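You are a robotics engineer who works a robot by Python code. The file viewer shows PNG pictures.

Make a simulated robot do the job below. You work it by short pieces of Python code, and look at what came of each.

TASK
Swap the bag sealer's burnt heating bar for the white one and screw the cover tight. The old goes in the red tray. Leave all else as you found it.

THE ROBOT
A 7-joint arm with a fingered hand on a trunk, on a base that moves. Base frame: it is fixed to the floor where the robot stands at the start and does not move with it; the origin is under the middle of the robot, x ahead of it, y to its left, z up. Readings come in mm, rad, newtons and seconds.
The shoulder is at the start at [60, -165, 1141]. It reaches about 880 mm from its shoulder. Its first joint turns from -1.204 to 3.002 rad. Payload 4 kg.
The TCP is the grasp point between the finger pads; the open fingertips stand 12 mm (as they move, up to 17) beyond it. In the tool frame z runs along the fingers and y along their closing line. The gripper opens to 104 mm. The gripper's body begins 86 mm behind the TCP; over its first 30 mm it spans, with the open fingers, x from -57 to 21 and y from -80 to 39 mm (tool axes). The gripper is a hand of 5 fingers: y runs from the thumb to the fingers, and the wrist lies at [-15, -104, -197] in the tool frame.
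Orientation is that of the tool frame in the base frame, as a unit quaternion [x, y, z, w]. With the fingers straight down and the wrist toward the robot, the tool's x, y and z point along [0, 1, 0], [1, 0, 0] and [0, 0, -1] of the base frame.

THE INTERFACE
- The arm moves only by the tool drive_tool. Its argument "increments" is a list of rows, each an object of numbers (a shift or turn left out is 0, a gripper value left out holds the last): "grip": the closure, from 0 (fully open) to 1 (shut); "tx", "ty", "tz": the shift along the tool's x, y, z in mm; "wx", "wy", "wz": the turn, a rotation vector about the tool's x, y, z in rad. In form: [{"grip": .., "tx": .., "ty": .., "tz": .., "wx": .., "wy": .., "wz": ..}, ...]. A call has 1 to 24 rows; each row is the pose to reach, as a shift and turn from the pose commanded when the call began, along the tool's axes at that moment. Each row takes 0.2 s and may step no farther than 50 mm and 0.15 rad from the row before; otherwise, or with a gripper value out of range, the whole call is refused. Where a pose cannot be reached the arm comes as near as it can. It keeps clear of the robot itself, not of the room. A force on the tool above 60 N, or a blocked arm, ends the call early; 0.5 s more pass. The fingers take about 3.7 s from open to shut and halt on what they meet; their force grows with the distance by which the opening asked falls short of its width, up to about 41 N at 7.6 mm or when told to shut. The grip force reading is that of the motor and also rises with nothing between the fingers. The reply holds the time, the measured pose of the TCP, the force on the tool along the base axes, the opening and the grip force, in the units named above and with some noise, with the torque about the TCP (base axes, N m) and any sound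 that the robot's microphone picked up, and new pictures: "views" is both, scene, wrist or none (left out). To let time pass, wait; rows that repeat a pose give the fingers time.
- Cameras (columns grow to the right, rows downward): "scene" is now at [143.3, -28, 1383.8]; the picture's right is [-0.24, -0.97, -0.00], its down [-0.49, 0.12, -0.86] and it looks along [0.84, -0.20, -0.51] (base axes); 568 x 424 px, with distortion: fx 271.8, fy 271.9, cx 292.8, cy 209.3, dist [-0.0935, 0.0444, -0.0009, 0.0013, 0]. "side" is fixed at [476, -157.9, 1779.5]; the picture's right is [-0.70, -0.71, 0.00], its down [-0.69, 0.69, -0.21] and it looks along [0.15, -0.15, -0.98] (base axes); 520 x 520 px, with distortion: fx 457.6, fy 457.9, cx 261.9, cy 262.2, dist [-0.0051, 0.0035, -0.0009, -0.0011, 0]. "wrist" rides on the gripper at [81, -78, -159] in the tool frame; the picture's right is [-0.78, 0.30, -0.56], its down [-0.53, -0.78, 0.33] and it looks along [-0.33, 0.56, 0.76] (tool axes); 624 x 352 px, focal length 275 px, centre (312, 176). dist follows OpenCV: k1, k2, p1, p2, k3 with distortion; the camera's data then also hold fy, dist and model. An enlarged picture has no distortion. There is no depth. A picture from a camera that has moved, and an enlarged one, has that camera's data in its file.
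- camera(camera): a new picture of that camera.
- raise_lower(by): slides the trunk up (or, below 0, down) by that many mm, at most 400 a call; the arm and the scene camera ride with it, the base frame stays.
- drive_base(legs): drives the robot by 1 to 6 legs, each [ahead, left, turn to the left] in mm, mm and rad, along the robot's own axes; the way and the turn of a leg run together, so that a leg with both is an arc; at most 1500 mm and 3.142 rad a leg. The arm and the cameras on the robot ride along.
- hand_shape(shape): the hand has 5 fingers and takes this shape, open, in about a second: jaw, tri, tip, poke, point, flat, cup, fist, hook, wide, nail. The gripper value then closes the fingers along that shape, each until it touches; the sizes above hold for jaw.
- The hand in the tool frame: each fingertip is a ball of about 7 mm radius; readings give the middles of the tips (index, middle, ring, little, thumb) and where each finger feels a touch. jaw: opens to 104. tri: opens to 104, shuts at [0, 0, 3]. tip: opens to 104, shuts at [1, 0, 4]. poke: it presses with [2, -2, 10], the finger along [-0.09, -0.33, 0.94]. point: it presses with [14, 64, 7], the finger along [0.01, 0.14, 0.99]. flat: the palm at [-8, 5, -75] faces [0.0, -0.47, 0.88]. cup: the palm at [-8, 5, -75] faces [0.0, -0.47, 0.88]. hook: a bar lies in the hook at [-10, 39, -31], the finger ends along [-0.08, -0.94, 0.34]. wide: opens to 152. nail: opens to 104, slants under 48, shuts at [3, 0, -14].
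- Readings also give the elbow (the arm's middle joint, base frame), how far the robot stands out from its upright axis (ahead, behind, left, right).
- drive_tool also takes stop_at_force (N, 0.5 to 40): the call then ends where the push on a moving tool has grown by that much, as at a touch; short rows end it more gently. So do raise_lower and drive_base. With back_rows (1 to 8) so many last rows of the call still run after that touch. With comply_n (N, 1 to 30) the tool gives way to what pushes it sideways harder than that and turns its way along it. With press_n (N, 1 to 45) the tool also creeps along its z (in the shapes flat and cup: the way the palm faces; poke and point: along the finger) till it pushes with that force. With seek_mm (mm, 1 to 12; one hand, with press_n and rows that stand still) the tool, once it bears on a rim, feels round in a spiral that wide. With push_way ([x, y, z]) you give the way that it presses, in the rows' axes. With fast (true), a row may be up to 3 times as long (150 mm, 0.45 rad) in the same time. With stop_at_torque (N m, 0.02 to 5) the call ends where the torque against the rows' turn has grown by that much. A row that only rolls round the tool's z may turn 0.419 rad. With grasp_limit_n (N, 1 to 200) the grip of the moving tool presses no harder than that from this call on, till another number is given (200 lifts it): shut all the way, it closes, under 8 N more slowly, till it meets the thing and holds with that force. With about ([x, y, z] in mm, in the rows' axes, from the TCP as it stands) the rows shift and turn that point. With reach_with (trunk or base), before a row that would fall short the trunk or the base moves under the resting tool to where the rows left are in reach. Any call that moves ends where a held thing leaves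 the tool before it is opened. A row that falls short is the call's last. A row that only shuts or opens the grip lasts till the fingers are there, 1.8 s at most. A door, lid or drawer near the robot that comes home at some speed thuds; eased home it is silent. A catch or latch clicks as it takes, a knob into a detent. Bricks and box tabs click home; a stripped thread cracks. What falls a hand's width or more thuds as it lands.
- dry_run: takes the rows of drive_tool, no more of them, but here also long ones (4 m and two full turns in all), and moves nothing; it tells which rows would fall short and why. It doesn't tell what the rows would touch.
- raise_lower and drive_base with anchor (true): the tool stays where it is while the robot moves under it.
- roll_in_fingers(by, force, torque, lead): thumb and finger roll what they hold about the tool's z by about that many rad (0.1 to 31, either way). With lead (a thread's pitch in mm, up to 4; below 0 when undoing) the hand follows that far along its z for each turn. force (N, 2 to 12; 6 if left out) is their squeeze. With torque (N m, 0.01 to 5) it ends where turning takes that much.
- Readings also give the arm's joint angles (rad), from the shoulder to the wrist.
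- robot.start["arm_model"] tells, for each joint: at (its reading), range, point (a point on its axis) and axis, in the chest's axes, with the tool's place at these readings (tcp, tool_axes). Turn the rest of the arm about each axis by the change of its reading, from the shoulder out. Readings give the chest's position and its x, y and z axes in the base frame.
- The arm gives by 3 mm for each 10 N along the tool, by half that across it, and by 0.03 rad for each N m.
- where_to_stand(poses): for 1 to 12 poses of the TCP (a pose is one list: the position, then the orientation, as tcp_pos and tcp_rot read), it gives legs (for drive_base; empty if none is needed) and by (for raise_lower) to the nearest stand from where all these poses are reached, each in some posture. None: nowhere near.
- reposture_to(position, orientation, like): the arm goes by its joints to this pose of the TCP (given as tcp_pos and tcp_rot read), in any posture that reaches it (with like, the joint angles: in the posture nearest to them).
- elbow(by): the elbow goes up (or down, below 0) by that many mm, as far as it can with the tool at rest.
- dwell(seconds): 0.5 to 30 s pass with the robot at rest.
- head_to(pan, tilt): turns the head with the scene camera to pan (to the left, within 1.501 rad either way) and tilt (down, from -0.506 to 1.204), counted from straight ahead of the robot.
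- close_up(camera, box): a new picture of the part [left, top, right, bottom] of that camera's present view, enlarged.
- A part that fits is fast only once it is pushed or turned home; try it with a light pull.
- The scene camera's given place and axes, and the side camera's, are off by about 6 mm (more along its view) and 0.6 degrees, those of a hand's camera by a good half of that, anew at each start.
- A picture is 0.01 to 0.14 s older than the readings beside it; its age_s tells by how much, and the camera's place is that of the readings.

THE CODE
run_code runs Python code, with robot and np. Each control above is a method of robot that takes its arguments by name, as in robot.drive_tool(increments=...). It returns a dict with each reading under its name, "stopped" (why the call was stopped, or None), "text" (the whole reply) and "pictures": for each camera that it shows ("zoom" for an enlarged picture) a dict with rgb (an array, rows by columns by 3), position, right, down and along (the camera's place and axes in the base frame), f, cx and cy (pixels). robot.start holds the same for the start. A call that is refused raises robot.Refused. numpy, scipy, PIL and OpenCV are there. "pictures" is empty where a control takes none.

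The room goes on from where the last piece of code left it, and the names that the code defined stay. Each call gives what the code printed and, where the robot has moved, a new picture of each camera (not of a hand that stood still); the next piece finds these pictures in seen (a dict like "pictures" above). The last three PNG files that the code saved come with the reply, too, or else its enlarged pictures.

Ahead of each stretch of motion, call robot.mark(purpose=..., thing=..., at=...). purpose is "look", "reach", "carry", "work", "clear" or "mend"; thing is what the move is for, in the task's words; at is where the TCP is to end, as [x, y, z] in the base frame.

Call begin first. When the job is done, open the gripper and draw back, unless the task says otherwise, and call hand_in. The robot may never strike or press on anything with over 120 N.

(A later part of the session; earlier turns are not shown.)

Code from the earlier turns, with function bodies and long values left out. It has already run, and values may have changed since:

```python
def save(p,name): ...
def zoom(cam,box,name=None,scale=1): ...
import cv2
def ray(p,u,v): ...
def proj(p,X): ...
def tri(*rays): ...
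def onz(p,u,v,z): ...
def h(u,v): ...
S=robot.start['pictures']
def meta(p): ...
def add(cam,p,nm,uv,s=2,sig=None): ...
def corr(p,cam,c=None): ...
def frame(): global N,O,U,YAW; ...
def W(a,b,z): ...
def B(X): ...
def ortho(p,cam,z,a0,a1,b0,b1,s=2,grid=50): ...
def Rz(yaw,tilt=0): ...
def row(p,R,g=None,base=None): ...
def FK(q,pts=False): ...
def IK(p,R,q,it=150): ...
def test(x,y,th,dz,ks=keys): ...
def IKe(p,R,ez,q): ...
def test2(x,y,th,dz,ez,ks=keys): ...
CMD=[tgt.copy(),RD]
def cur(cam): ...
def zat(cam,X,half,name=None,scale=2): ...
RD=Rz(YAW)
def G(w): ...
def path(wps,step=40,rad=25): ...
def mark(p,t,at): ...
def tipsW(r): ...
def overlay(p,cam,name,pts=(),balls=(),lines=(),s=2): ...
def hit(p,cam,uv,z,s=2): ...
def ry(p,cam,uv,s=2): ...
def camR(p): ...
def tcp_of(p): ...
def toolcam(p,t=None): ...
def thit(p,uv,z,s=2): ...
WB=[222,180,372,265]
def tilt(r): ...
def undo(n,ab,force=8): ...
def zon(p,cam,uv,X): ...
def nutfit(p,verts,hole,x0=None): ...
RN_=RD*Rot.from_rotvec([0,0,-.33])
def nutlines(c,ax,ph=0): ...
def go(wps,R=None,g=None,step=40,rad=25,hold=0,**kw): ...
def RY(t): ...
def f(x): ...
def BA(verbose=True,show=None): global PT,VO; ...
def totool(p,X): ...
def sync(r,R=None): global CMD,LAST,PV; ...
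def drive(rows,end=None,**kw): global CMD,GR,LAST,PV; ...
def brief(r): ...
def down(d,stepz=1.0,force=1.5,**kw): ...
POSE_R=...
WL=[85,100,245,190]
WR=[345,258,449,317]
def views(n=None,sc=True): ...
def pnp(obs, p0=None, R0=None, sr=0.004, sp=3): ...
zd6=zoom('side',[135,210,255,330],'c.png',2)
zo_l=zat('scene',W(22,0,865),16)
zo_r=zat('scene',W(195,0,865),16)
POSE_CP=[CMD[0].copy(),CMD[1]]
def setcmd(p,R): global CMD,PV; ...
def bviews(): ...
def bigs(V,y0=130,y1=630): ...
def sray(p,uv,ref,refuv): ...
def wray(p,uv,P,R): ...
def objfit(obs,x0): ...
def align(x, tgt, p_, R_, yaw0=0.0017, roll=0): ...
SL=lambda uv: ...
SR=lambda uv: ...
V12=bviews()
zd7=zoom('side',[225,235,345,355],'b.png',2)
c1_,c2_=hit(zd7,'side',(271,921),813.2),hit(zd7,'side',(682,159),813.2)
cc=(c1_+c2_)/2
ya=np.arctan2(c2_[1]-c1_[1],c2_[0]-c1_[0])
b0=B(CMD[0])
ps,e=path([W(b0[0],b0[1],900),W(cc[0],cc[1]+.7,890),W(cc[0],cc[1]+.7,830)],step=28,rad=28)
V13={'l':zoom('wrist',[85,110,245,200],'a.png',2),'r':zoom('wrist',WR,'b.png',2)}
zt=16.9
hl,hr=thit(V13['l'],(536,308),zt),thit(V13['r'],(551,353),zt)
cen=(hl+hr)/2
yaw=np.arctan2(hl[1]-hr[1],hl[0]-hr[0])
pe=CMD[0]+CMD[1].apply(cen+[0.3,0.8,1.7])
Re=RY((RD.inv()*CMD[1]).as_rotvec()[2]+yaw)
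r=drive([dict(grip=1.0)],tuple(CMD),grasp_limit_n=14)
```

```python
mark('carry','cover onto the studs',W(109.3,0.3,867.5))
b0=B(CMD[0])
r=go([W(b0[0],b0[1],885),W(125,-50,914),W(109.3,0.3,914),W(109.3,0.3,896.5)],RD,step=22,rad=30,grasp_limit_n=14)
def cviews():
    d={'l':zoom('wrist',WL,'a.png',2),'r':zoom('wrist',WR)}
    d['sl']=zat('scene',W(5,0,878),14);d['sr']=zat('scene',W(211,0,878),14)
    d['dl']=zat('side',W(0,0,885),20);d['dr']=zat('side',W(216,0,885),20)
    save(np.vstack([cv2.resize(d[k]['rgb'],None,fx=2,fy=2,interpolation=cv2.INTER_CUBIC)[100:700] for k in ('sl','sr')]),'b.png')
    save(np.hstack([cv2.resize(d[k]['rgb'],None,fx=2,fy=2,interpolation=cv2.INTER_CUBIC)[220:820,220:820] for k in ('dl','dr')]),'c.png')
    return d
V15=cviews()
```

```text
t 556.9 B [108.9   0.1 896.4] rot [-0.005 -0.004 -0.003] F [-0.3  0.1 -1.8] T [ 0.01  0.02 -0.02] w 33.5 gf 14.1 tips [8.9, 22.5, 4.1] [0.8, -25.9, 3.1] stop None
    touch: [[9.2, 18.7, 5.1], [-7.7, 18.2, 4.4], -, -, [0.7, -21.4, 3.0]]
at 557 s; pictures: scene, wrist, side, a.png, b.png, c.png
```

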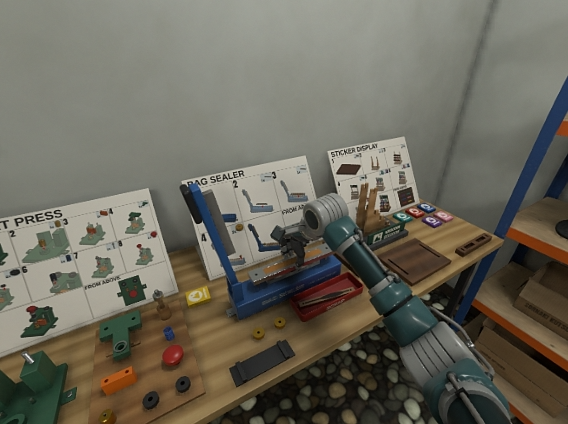

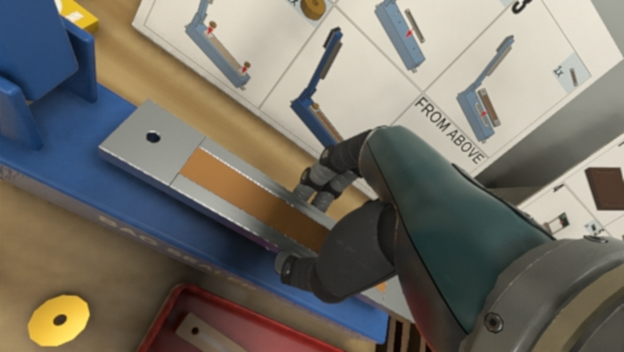

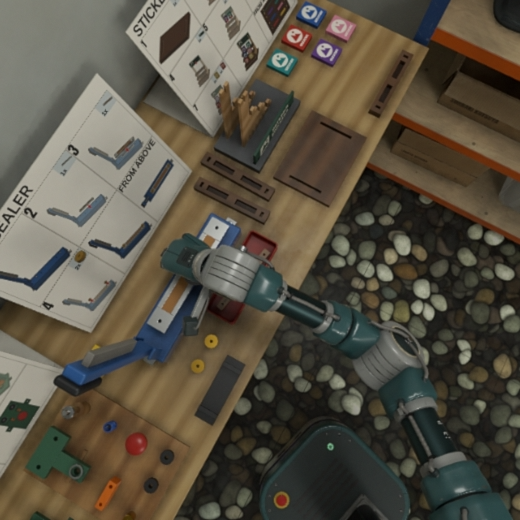

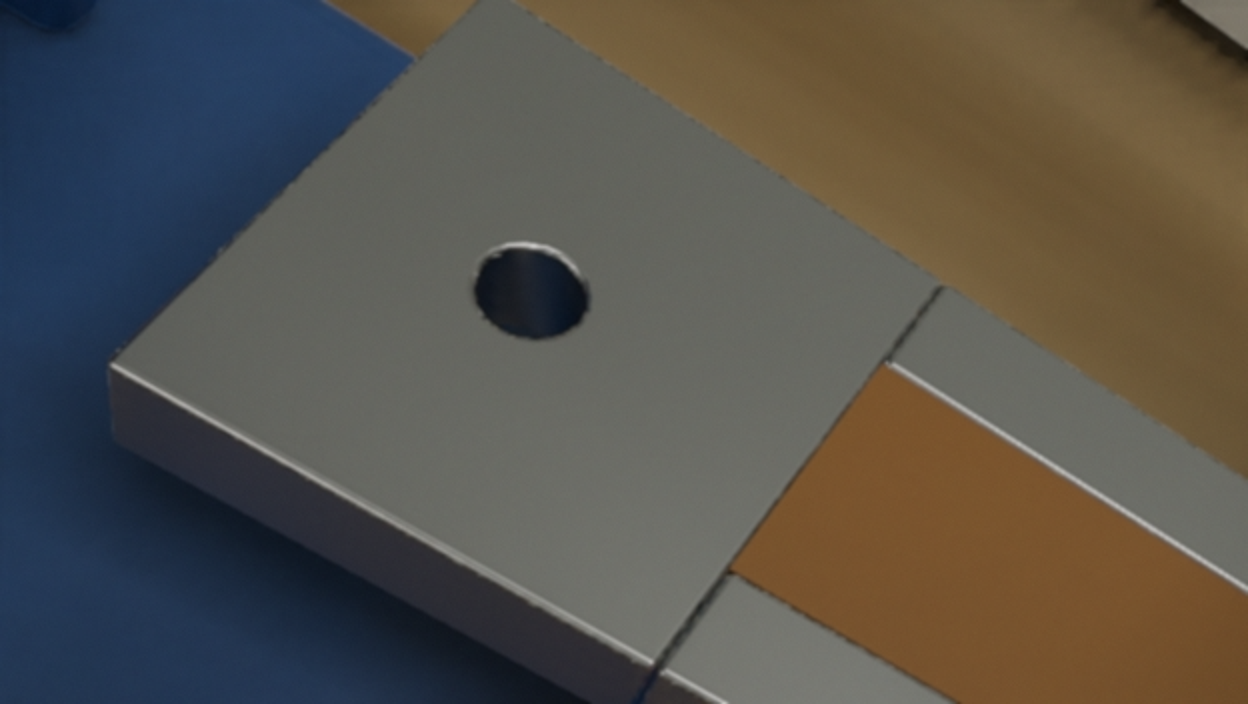

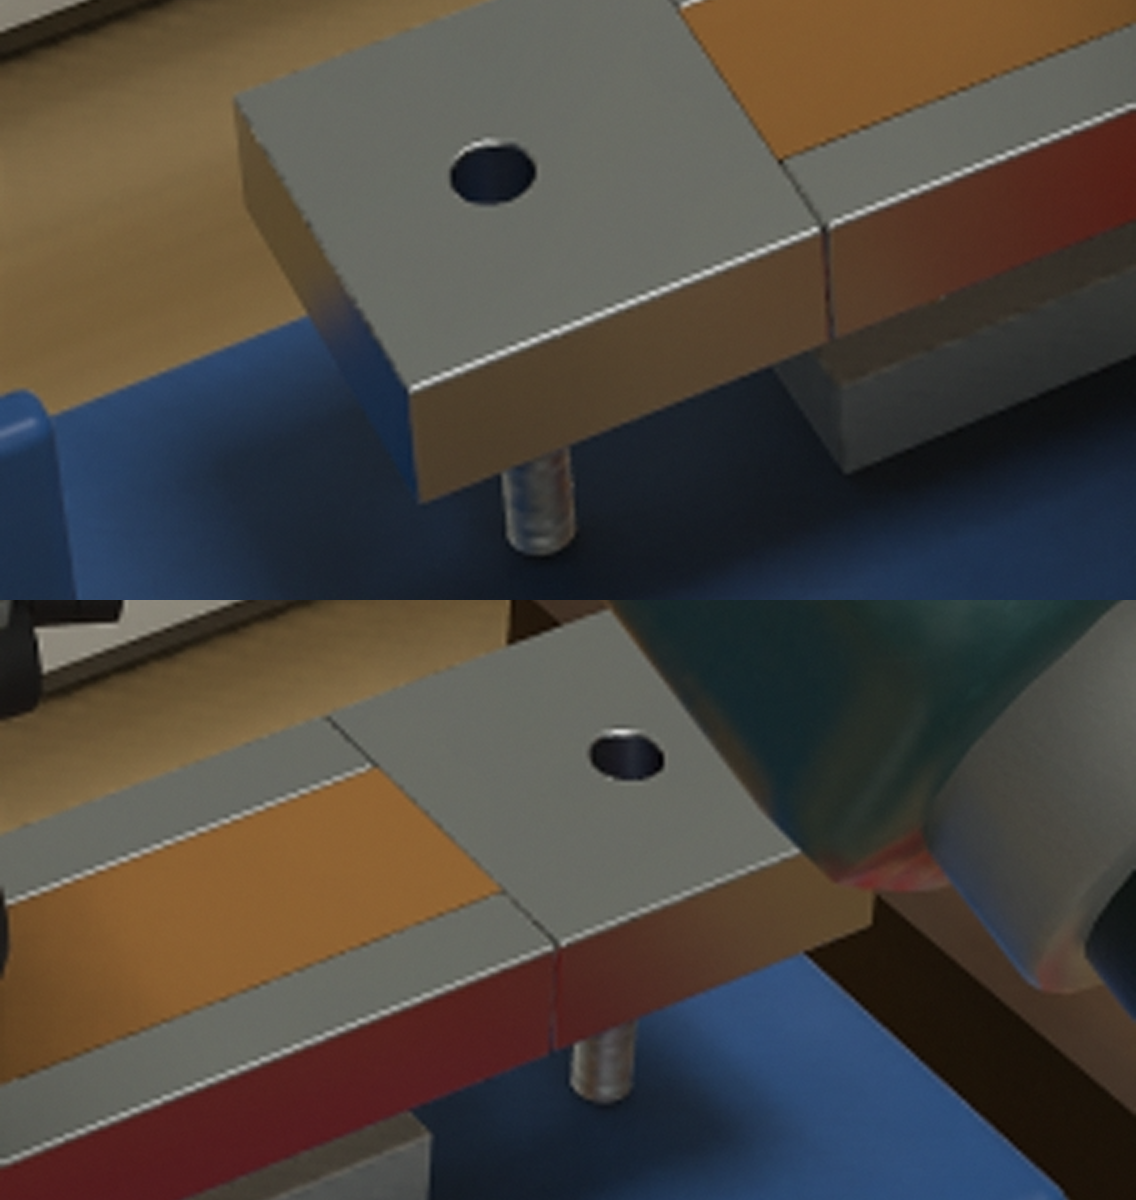

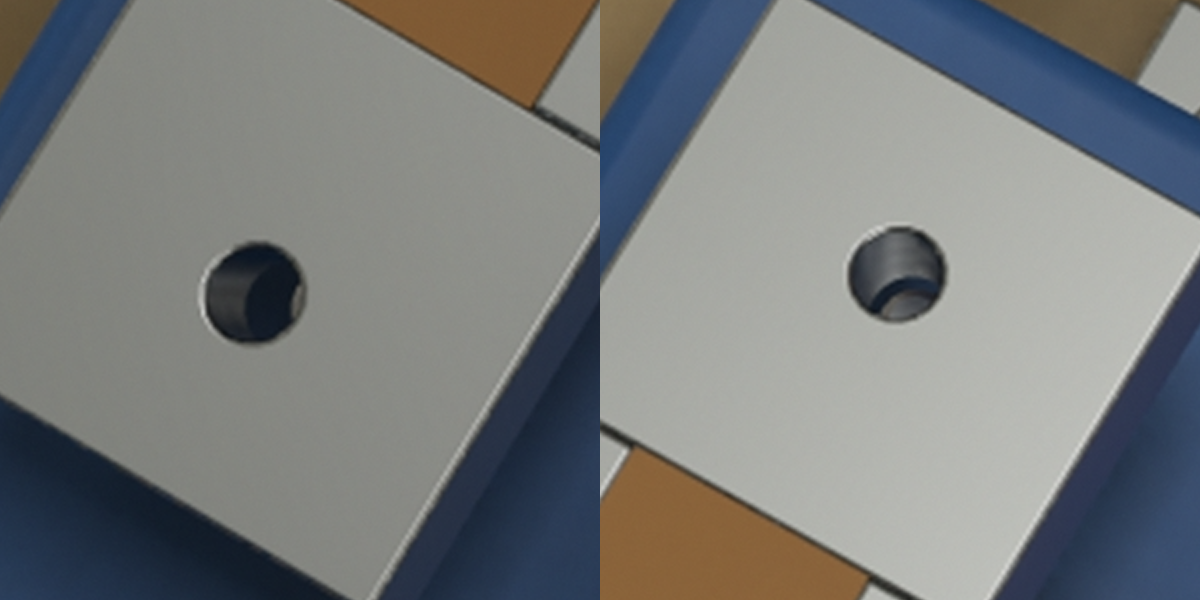

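```python
def dray(p,uv,ref):
    # side ray, offset so that the stud seen in zd6 falls on its fitted place
    q=corr(zd6,'side');e=(proj(q,PT[ref])[0]-np.array(h(*{'studL':(237,964),'studR':(713,168)}[ref])))*p['f']/zd6['f']
    return ray(corr(p,'side'),*(np.array(h(*uv))+e))
for nm in ('L','R'):
    v=np.array(S['scene']['position'])-PT['base'+nm];v[2]=0;PT['foot'+nm]=PT['base'+nm]+3*v/np.linalg.norm(v)
for p,n,uv in ((zo_l,'studL',(342,398)),(zo_l,'footL',(358,620)),(zo_r,'studR',(755,243)),(zo_r,'footR',(742,448)),(V15['sl'],'footL',(542,656)),(V15['sr'],'footR',(601,605))): print(n,(proj(corr(p,'scene'),PT[n])[0]+.5)*2-.5-uv,p['f'])
def covpose(V,sl,sr,dl,dr,fl,fr):
    XL,e1=tri(sray(V['sl'],(sl[0],sl[1]+100),'footL',(fl[0],fl[1]+100)),dray(V['dl'],(dl[0]+220,dl[1]+220),'studL'))
    XR,e2=tri(sray(V['sr'],(sr[0],sr[1]-500),'footR',(fr[0],fr[1]-500)),dray(V['dr'],(dr[0]-380,dr[1]+220),'studR'))
    a,b=B(XL),B(XR);print('L',a-B(PT['studL']),e1,'R',b-B(PT['studR']),e2,np.linalg.norm(a-b))
    d=b-a;return np.r_[(a+b)/2,0,-d[2]/d[0],d[1]/d[0]]
x=covpose(V15,(493,172),(627,755),(253,294),(897,273),(542,556),(601,1105));print(x)
```

```text
studL [-0.723 -2.17 ] 3970.2
footL [ 5.094 -1.702] 3970.2
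studR [-1.751 -2.265] 3970.2
footR [-3.277 -1.985] 3970.2
footL [ 3.38  -0.222] 3970.2
footR [-3.223 -2.725] 3970.2
L [-1.173  0.356 19.119] [0.24, 0.24] R [-1.206 -1.581 19.494] [0.01, 0.01] 215.48876503223642
[107.276  -1.057 898.223   0.     -0.001  -0.008]
at 557 s; pictures: none, as the robot has not moved
```

```python
x=covpose(V15,(493,172),(627,755),(253,294),(897,273),(542+5.8,556.5),(601-1.5,1105.3));print(x)
p_,R_=CMD[0].copy(),CMD[1];setcmd(p_,R_)
pe,Re=align(x,(108.45,-0.45,893.8),p_,R_,yaw0=.0014);print(B(pe)-B(p_))
r=go([pe],Re,step=2,stop_at_force=3,grasp_limit_n=14)
V16=cviews()
```

```text
L [-1.39   0.464 19.17 ] [0.01, 0.01] R [-1.164 -1.64  19.56 ] [0.07, 0.07] 215.74976467473732
[107.189  -1.032 898.282   0.     -0.001  -0.008]
[ 1.246  0.601 -4.485]
t 558.2 B [110.7   1.9 893. ] rot [-0.002 -0.003 -0.01 ] F [ 0.7 -0.  -2.4] T [ 0.    0.   -0.03] w 33.3 gf 14.2 tips [8.9, 22.5, 4.1] [-0.3, -26.1, 3.2] stop None
    touch: [[8.7, 19.2, 4.5], [-9.3, 19.1, 4.7], -, -, [0.4, -21.3, 2.9]]
at 558 s; pictures: scene, wrist, side, a.png, b.png, c.png
```

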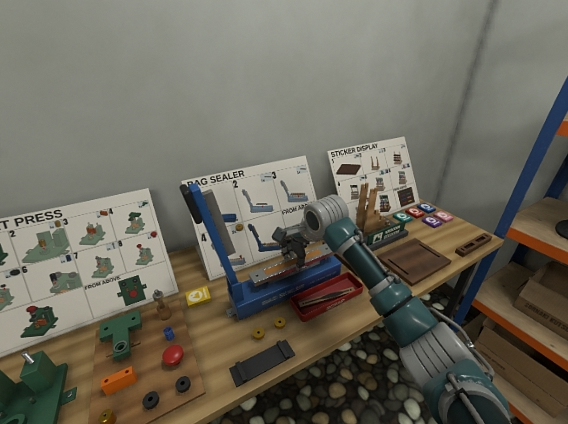

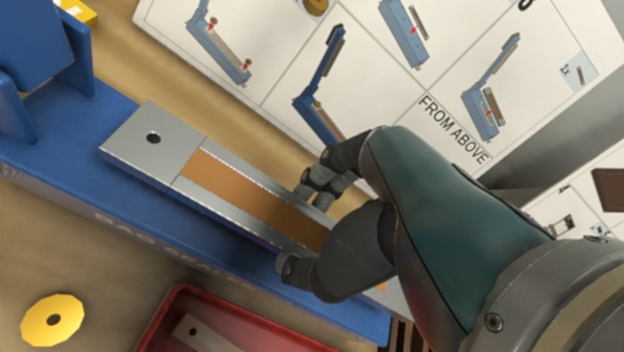

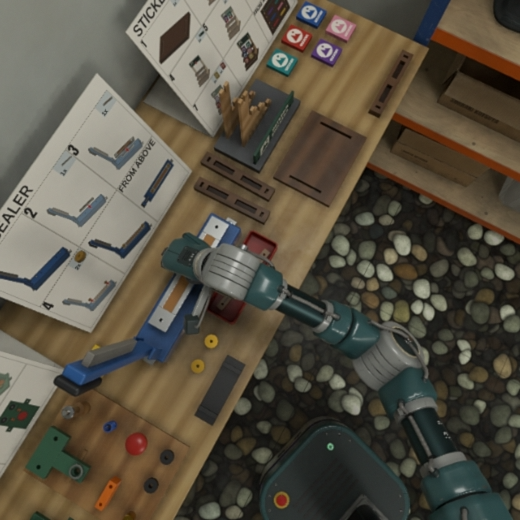

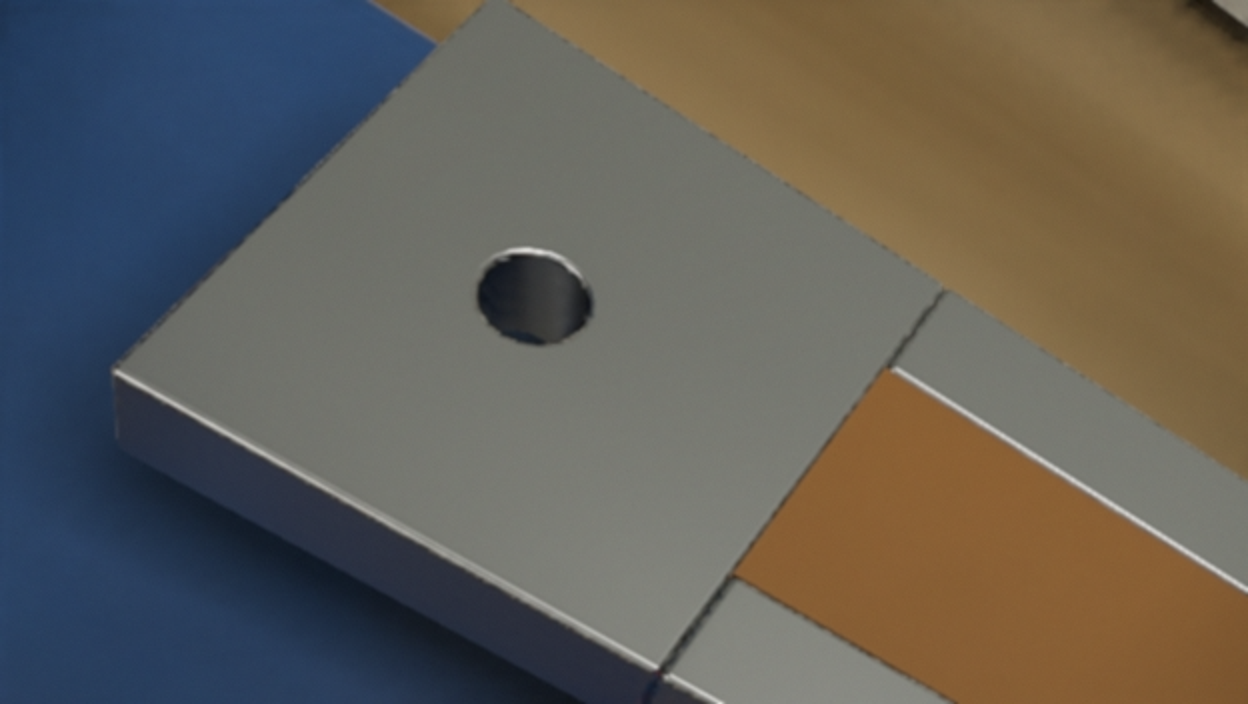

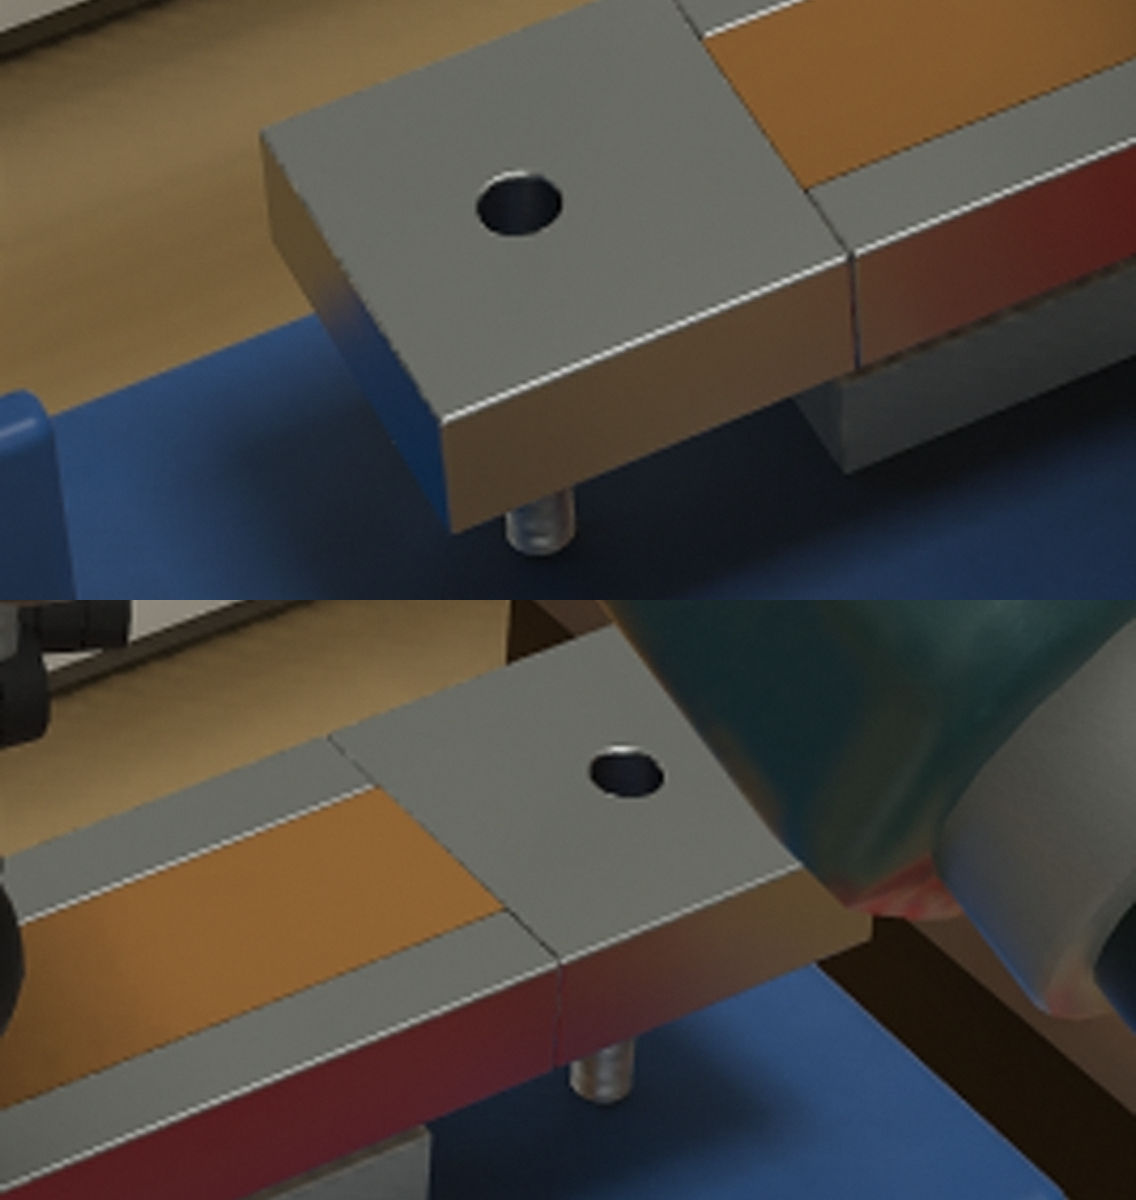

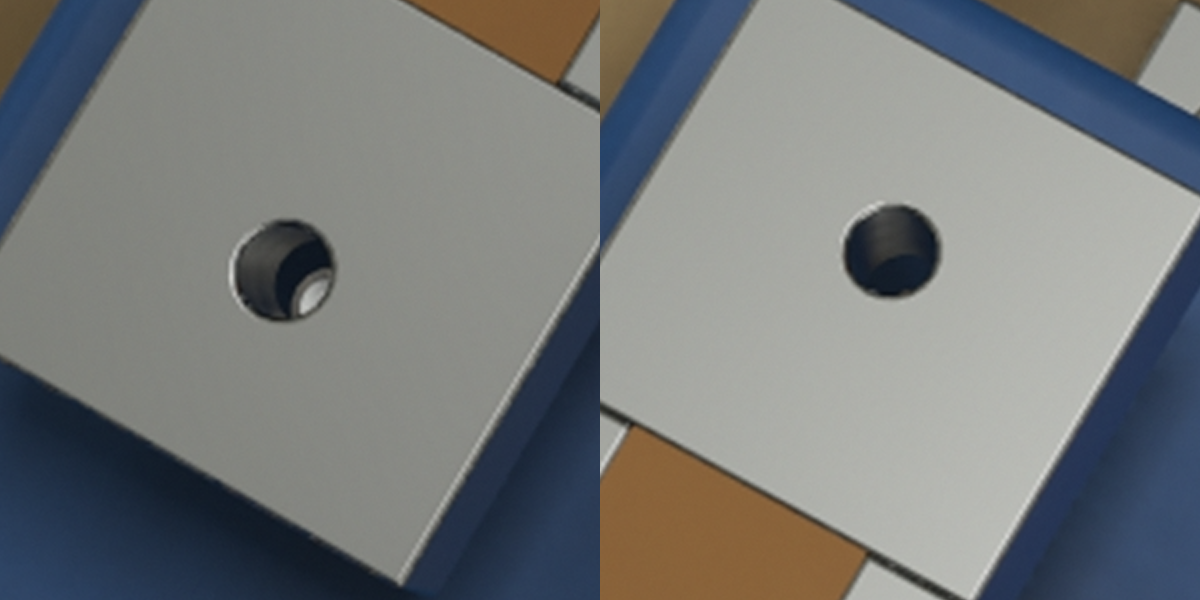

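```python
x=covpose(V16,(519,203),(626,771),(283,270),(891,250),(542+5.8,556.5),(601-1.5,1105.3));print(x)
```

```text
L [ 0.893  0.664 14.299] [0.17, 0.17] R [ 1.036  0.861 14.99 ] [0.07, 0.07] 215.6600378417831
[109.431   0.318 893.561   0.     -0.003   0.002]
at 558 s; pictures: none, as the robot has not moved
```

```python
p_,R_=CMD[0].copy(),CMD[1];setcmd(p_,R_)
ps=[p_-1.0*U-0.8*N-[0,0,d] for d in np.r_[0.1,0.5,1.2,2,2.8,3.6,4.5,5.5,7,9,11,13,15,17,19,21,22.5,24,25,26,26.8]]
r=drive([row(p,R_) for p in ps],(ps[-1],R_),stop_at_force=4.5,grasp_limit_n=14)
V17=cviews()
```

```text
t 562.8 B [109.1   0.6 867.6] rot [-0.002 -0.003 -0.007] F [0.1 0.4 1.1] T [-0.01 -0.02 -0.06] w 33.4 gf 13.9 tips [8.9, 22.5, 4.1] [-0.3, -26.1, 3.2] stop None
    touch: [[9.3, 19.0, 4.3], [-8.4, 18.1, 3.5], -, -, [-0.3, -21.4, 3.6]]
at 563 s; pictures: scene, wrist, side, a.png, b.png, c.png
```

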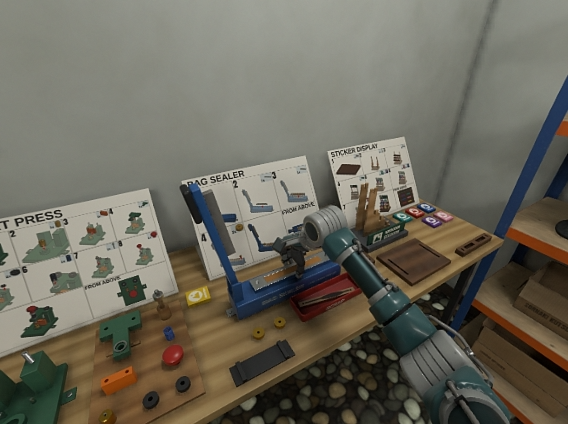

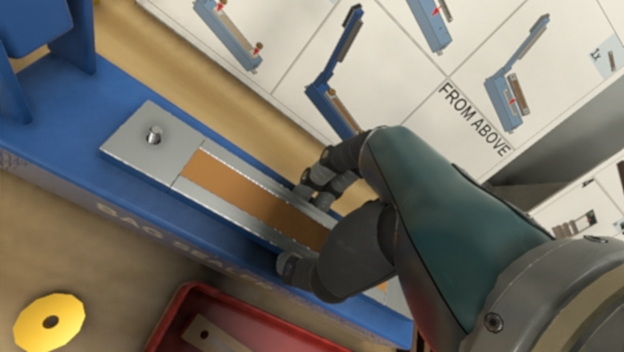

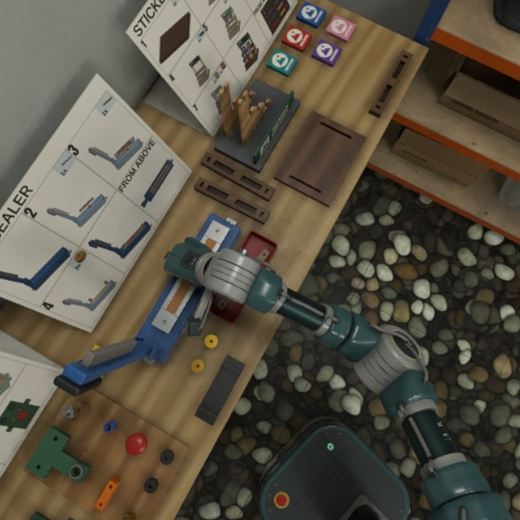

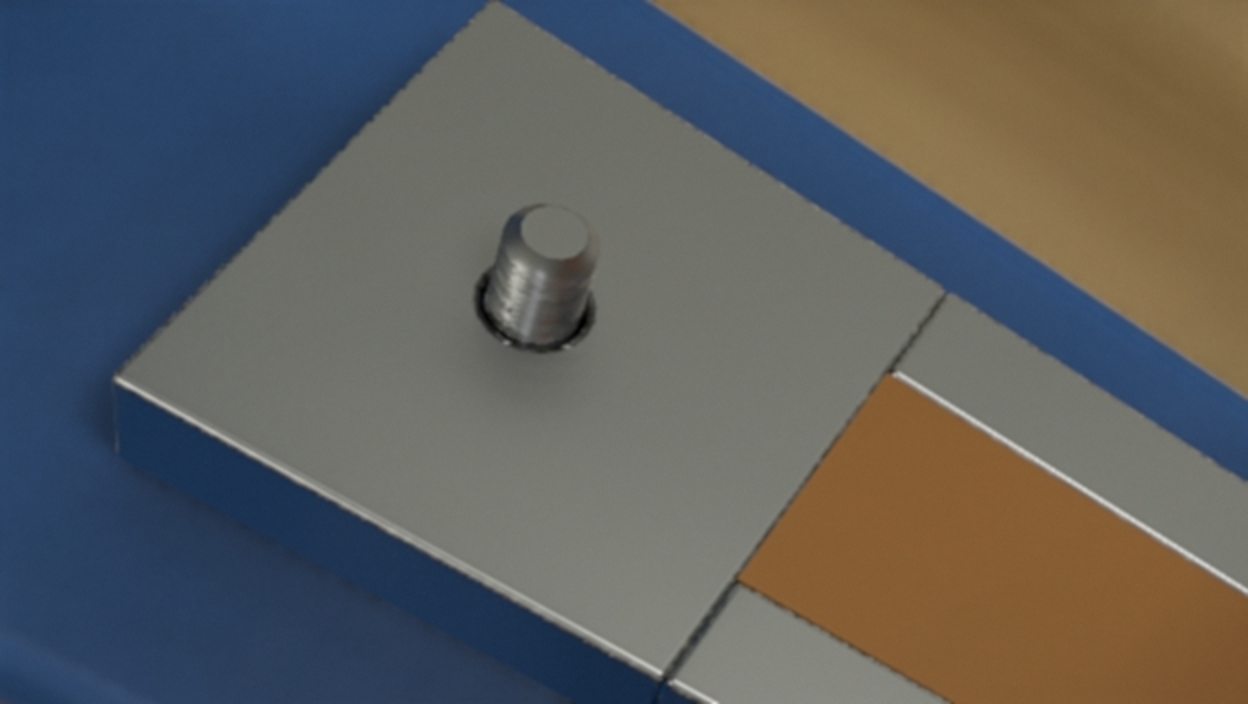

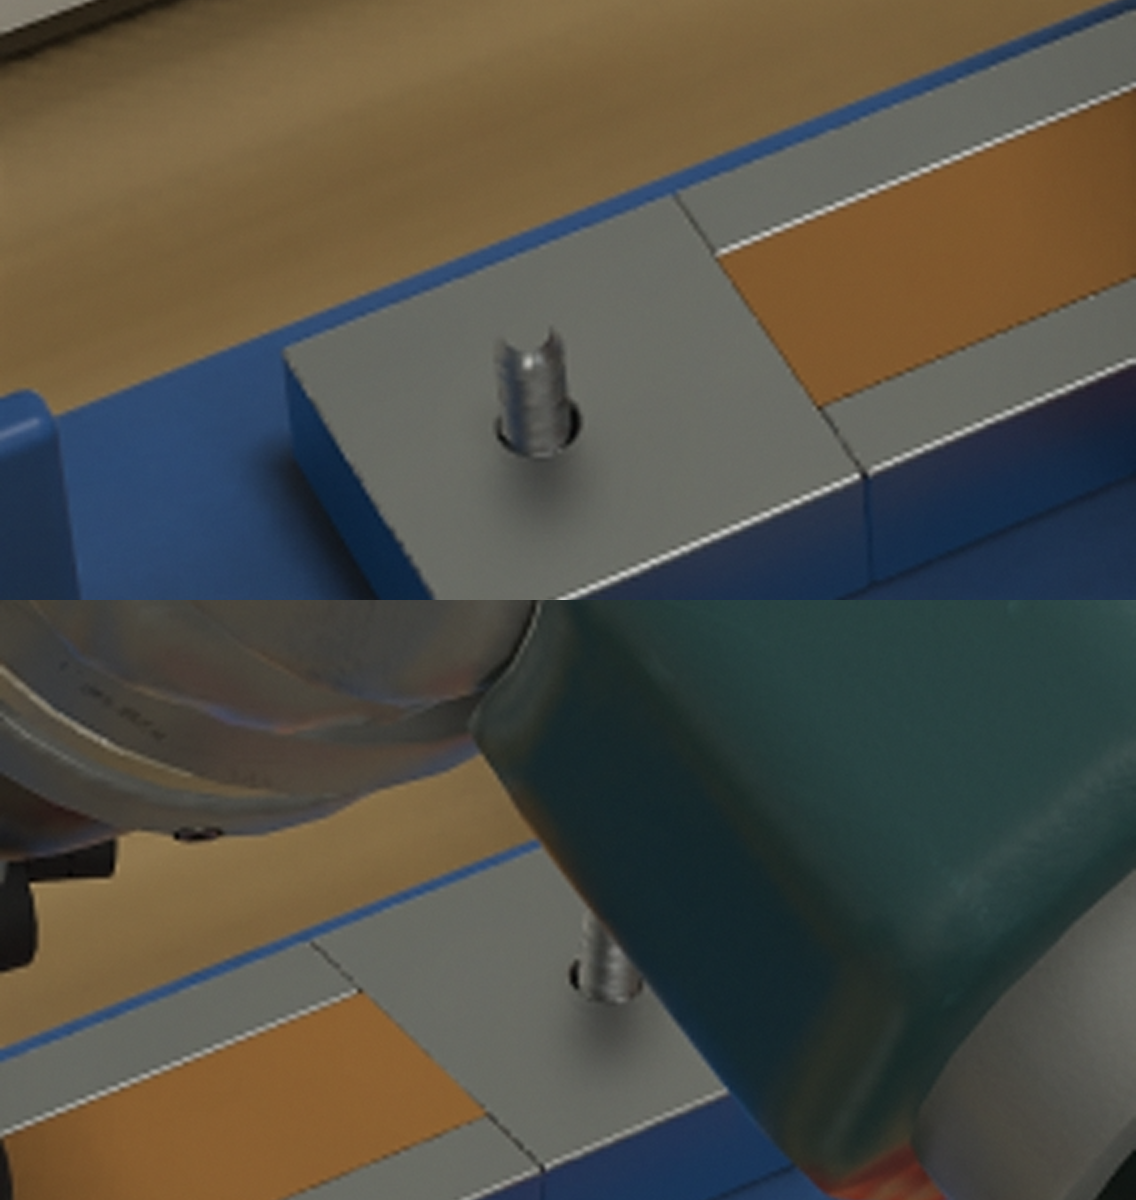

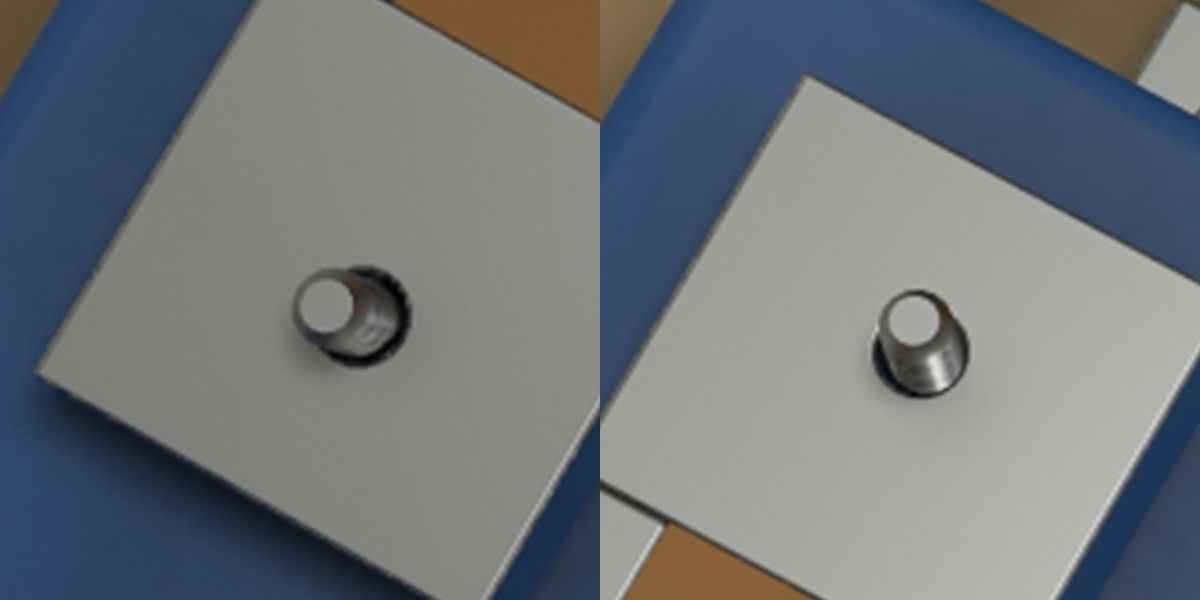

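```python
zd9=zat('side',W(-16,-97,815),30,'c.png')
mark('clear','cover',CMD[0]+[0,0,30])
r=drive([dict(grip=G(50))],tuple(CMD))
b0=B(CMD[0])
r=go([W(b0[0],b0[1],895),W(85,-25,905)],RY(-.08),G(75),step=20,rad=14)
mark('reach','right thumb nut on the bench',POSE_R[0])
r=robot.hand_shape(shape='tip');brief(r)
b1=B(POSE_R[0]);print(b1)
ps,e=path([W(b1[0],b1[1],895),W(b1[0],b1[1],834)],step=13,rad=30)
print(len(ps))
k=np.clip(e/.6,0,1)
r=drive([row(p,RY(-.08-.25*kk),G(39)) for p,kk in zip(ps,k)],(ps[-1],RN_),grasp_limit_n=14)
w27=zoom('wrist',WB,'a.png',2)
```

```text
t 564.3 B [109.4   0.8 867.1] rot [-0.002 -0.003 -0.01 ] F [ 0.4 -0.2  1.4] T [ 0.01 -0.   -0.04] w 50.3 gf 0.0 tips [8.8, 32.4, 3.6] [-1.0, -34.9, 2.7] stop None
    mean force: [0.11, -0.02, 0.83]
    touch: [[12.6, 34.1, 11.6], -, -, -, [4.6, -38.0, 11.5]]
t 565.7 B [ 84.9 -23.7 905. ] rot [-0.004  0.001 -0.075] F [-0.   0.2 -0.6] T [ 0.01 -0.02  0.01] w 74.9 gf 0.1 tips [9.4, 45.0, 3.6] [0.1, -46.5, 2.8] stop None
t 566.6 B [ 85.  -23.5 904.8] rot [-0.002  0.001 -0.075] F [-0.7  0.1  0.4] T [ 0.02 -0.02  0.04] w 93.6 gf 0.1 tips [-0.1, 59.2, 2.6] [-0.1, -59.0, 1.1] stop None
[ 12.347 -96.326 812.7  ]
16
t 570.4 B [ 12.6 -96.  834.7] rot [ 0.007  0.002 -0.33 ] F [ 0.2  0.9 -0.4] T [-0.02 -0.02  0.01] w 40.3 gf 0.0 tips [-0.3, 25.9, 5.0] [0.1, -28.3, 3.2] stop None
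at 570 s; pictures: scene, wrist, side, c.png, a.png
```

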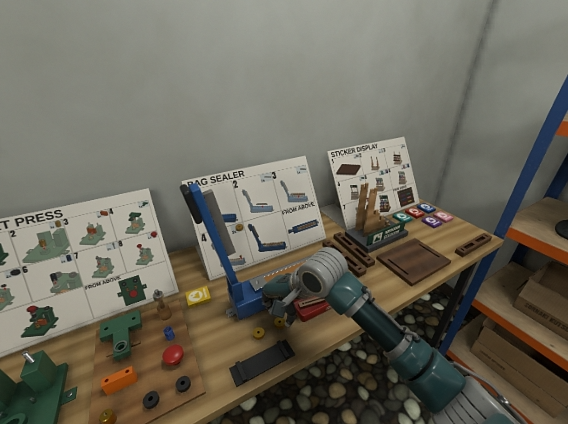

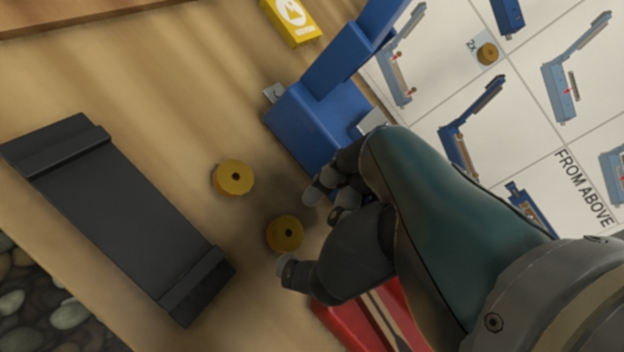

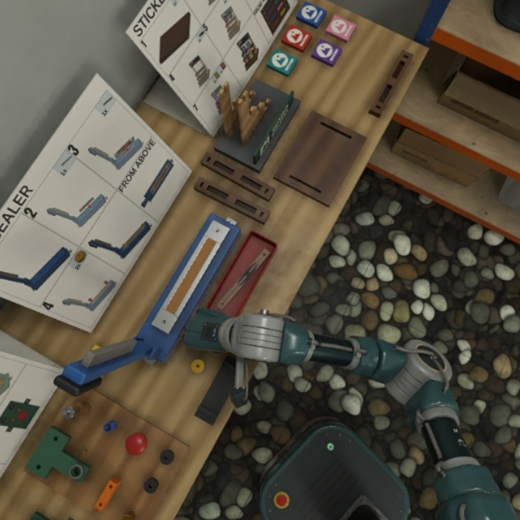

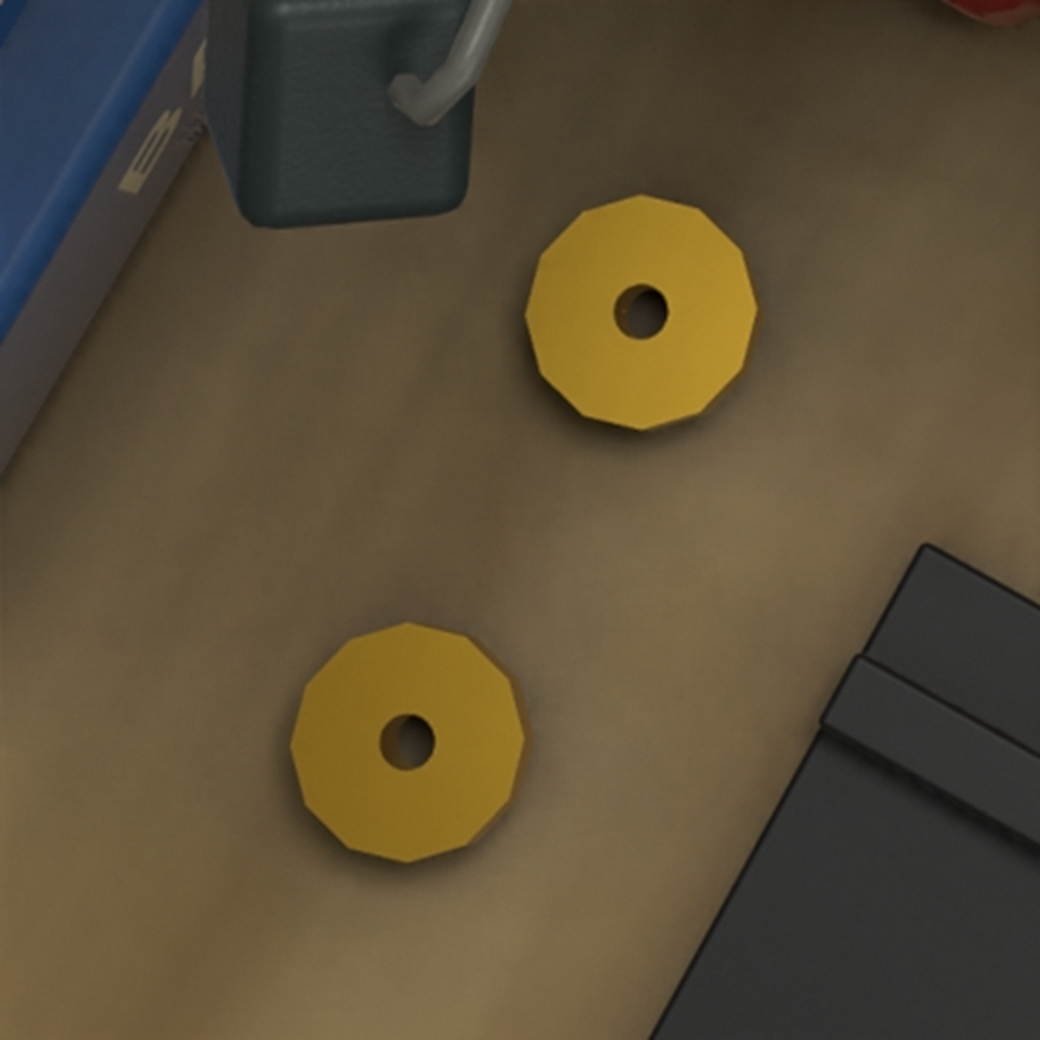

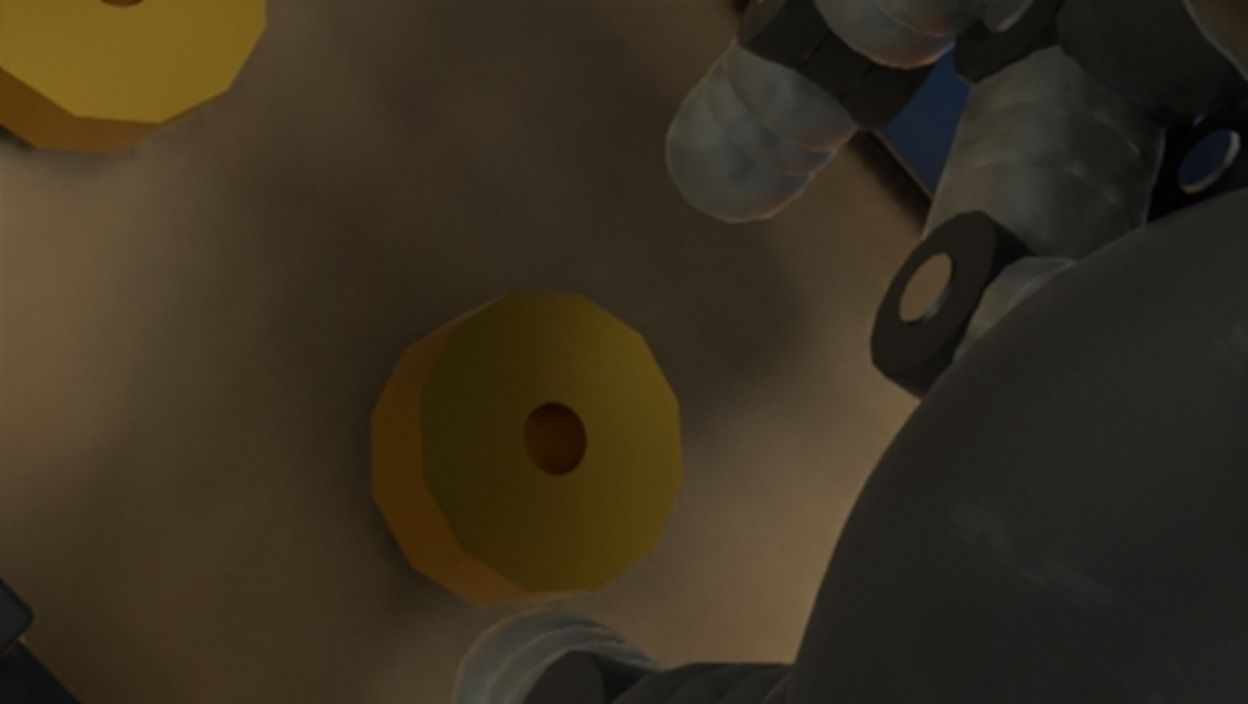

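```python
nf=nutfit(w27,[(513,291),(579,294),(639,334),(678,401),(683,478),(657,546),(603,589),(535,591),(470,552),(426,482),(421,400),(451,330)],(555,438));print(nf,thit(w27,(555,438),19.8))
print(hit(zd9,'side',(641,311),814.8),hit(zd9,'side',(407,742),814.8))
nt=thit(w27,(555,438),(19.8+nf[0][2]-.5)/2)
pe=CMD[0]+CMD[1].apply(nt)-RN_.apply([-0.2,-0.3,-1.0]);print(B(pe))
r=go([pe],RN_,G(34),step=6,stop_at_force=3)
w28=zoom('wrist',WB,'a.png',2)
```

```text
(array([-0.258, -0.297, 20.344,  0.015, -0.004]), np.float64(0.15723970450038038)) [ 0.069 -0.612 19.8  ]
[ 12.594 -97.055 814.8  ] [-44.995 -98.355 814.8  ]
[ 12.283 -96.663 813.402]
t 572.0 B [ 12.6 -97.2 813.3] rot [ 0.005  0.004 -0.33 ] F [-0.8  0.2 -0.3] T [ 0.01 -0.02 -0.01] w 30.5 gf 0.1 tips [1.1, 23.5, 4.3] [-0.2, -24.9, 2.7] stop None
at 572 s; pictures: scene, wrist, side, a.png
```

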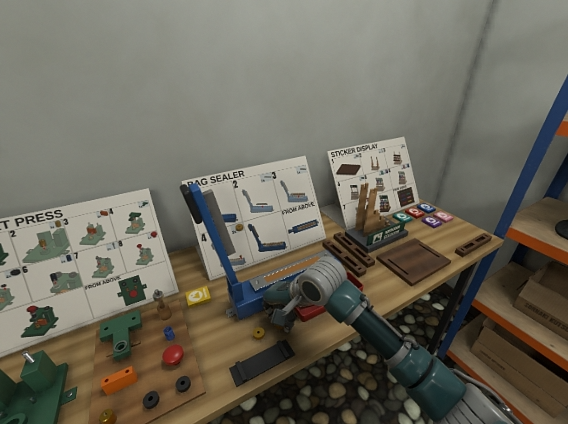

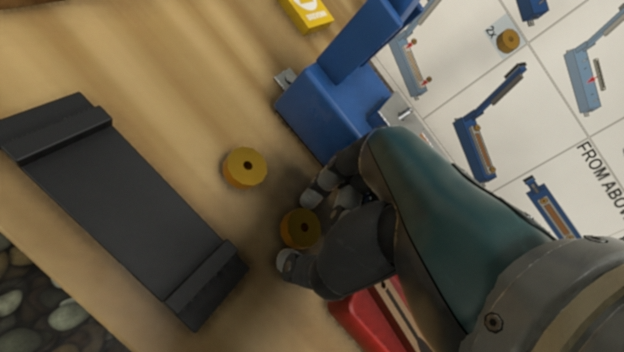

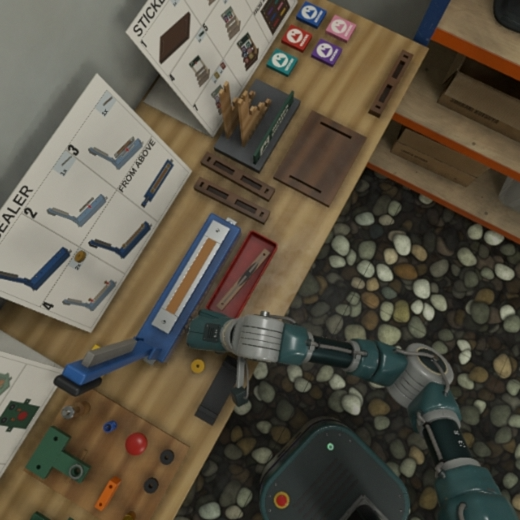

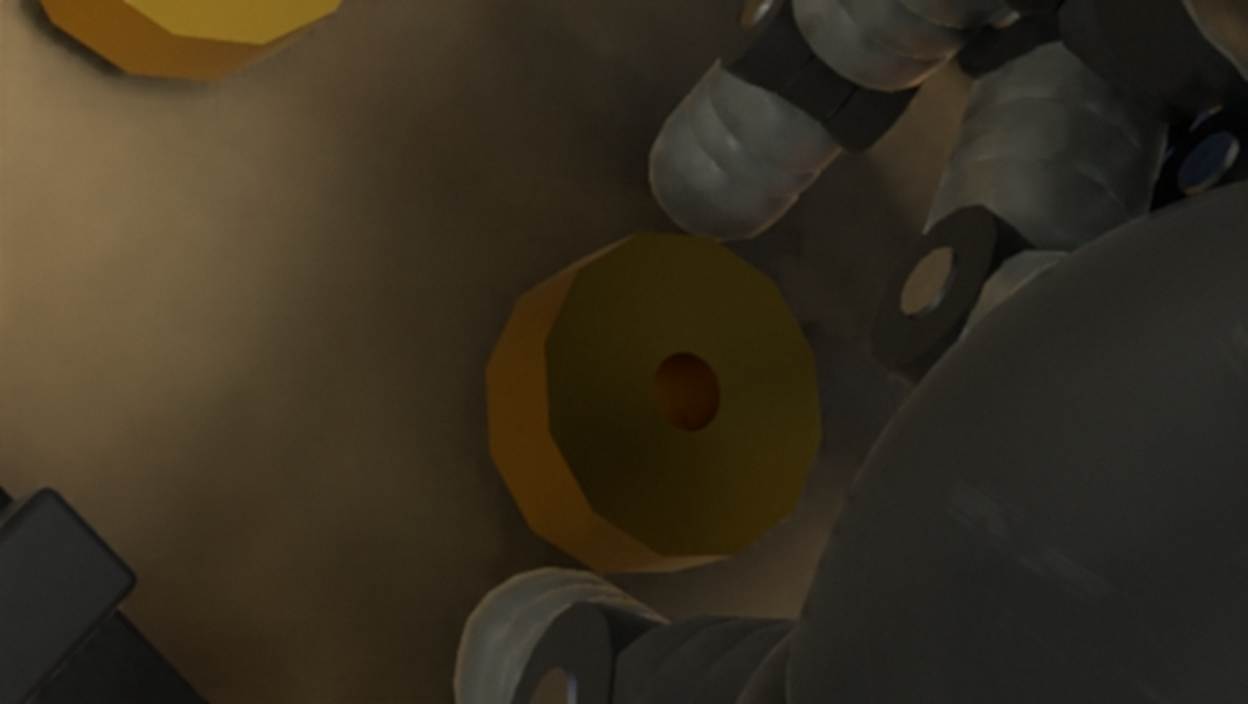

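```python
r=drive([dict(grip=1.0)]*2,tuple(CMD),grasp_limit_n=6)
w29=zoom('wrist',WB)
def nviews(a):
    d={'w':zoom('wrist',WB,'a.png',2),'s':zat('scene',W(a,0,884),16,'b.png')}
    return d
if r['grip_force']>4 and r['grip_width']>15:
    mark('carry','right thumb nut onto its stud',W(216.2,0,886.5))
    b0=B(CMD[0])
    r=go([W(b0[0],b0[1],885),W(170,-25,915),W(216,0,915),W(216,0,898)],RN_,step=20,rad=28,grasp_limit_n=6)
    V18=nviews(216)
```

```text
t 573.3 B [ 12.4 -97.5 813. ] rot [ 0.005  0.004 -0.33 ] F [ 0.3 -0.5  0.2] T [-0.02  0.01  0.01] w 20.6 gf 6.0 tips [0.0, 17.4, 4.4] [0.1, -19.9, 2.7] stop None
    mean force: [0.02, 0.19, 0.3]
    touch: [[0.2, 13.2, 4.1], -, -, -, [-0.1, -13.5, 2.7]]
t 577.9 B [215.    0.6 900.5] rot [-0.005 -0.004 -0.331] F [-0.4  0.4 -0.2] T [ 0.   -0.02 -0.02] w 20.4 gf 5.8 tips [0.4, 18.3, 4.6] [0.1, -19.9, 2.7] stop None
    touch: [[0.1, 12.9, 4.2], -, -, -, [-0.2, -12.4, 2.7]]
at 578 s; pictures: scene, wrist, side, a.png, b.png
```

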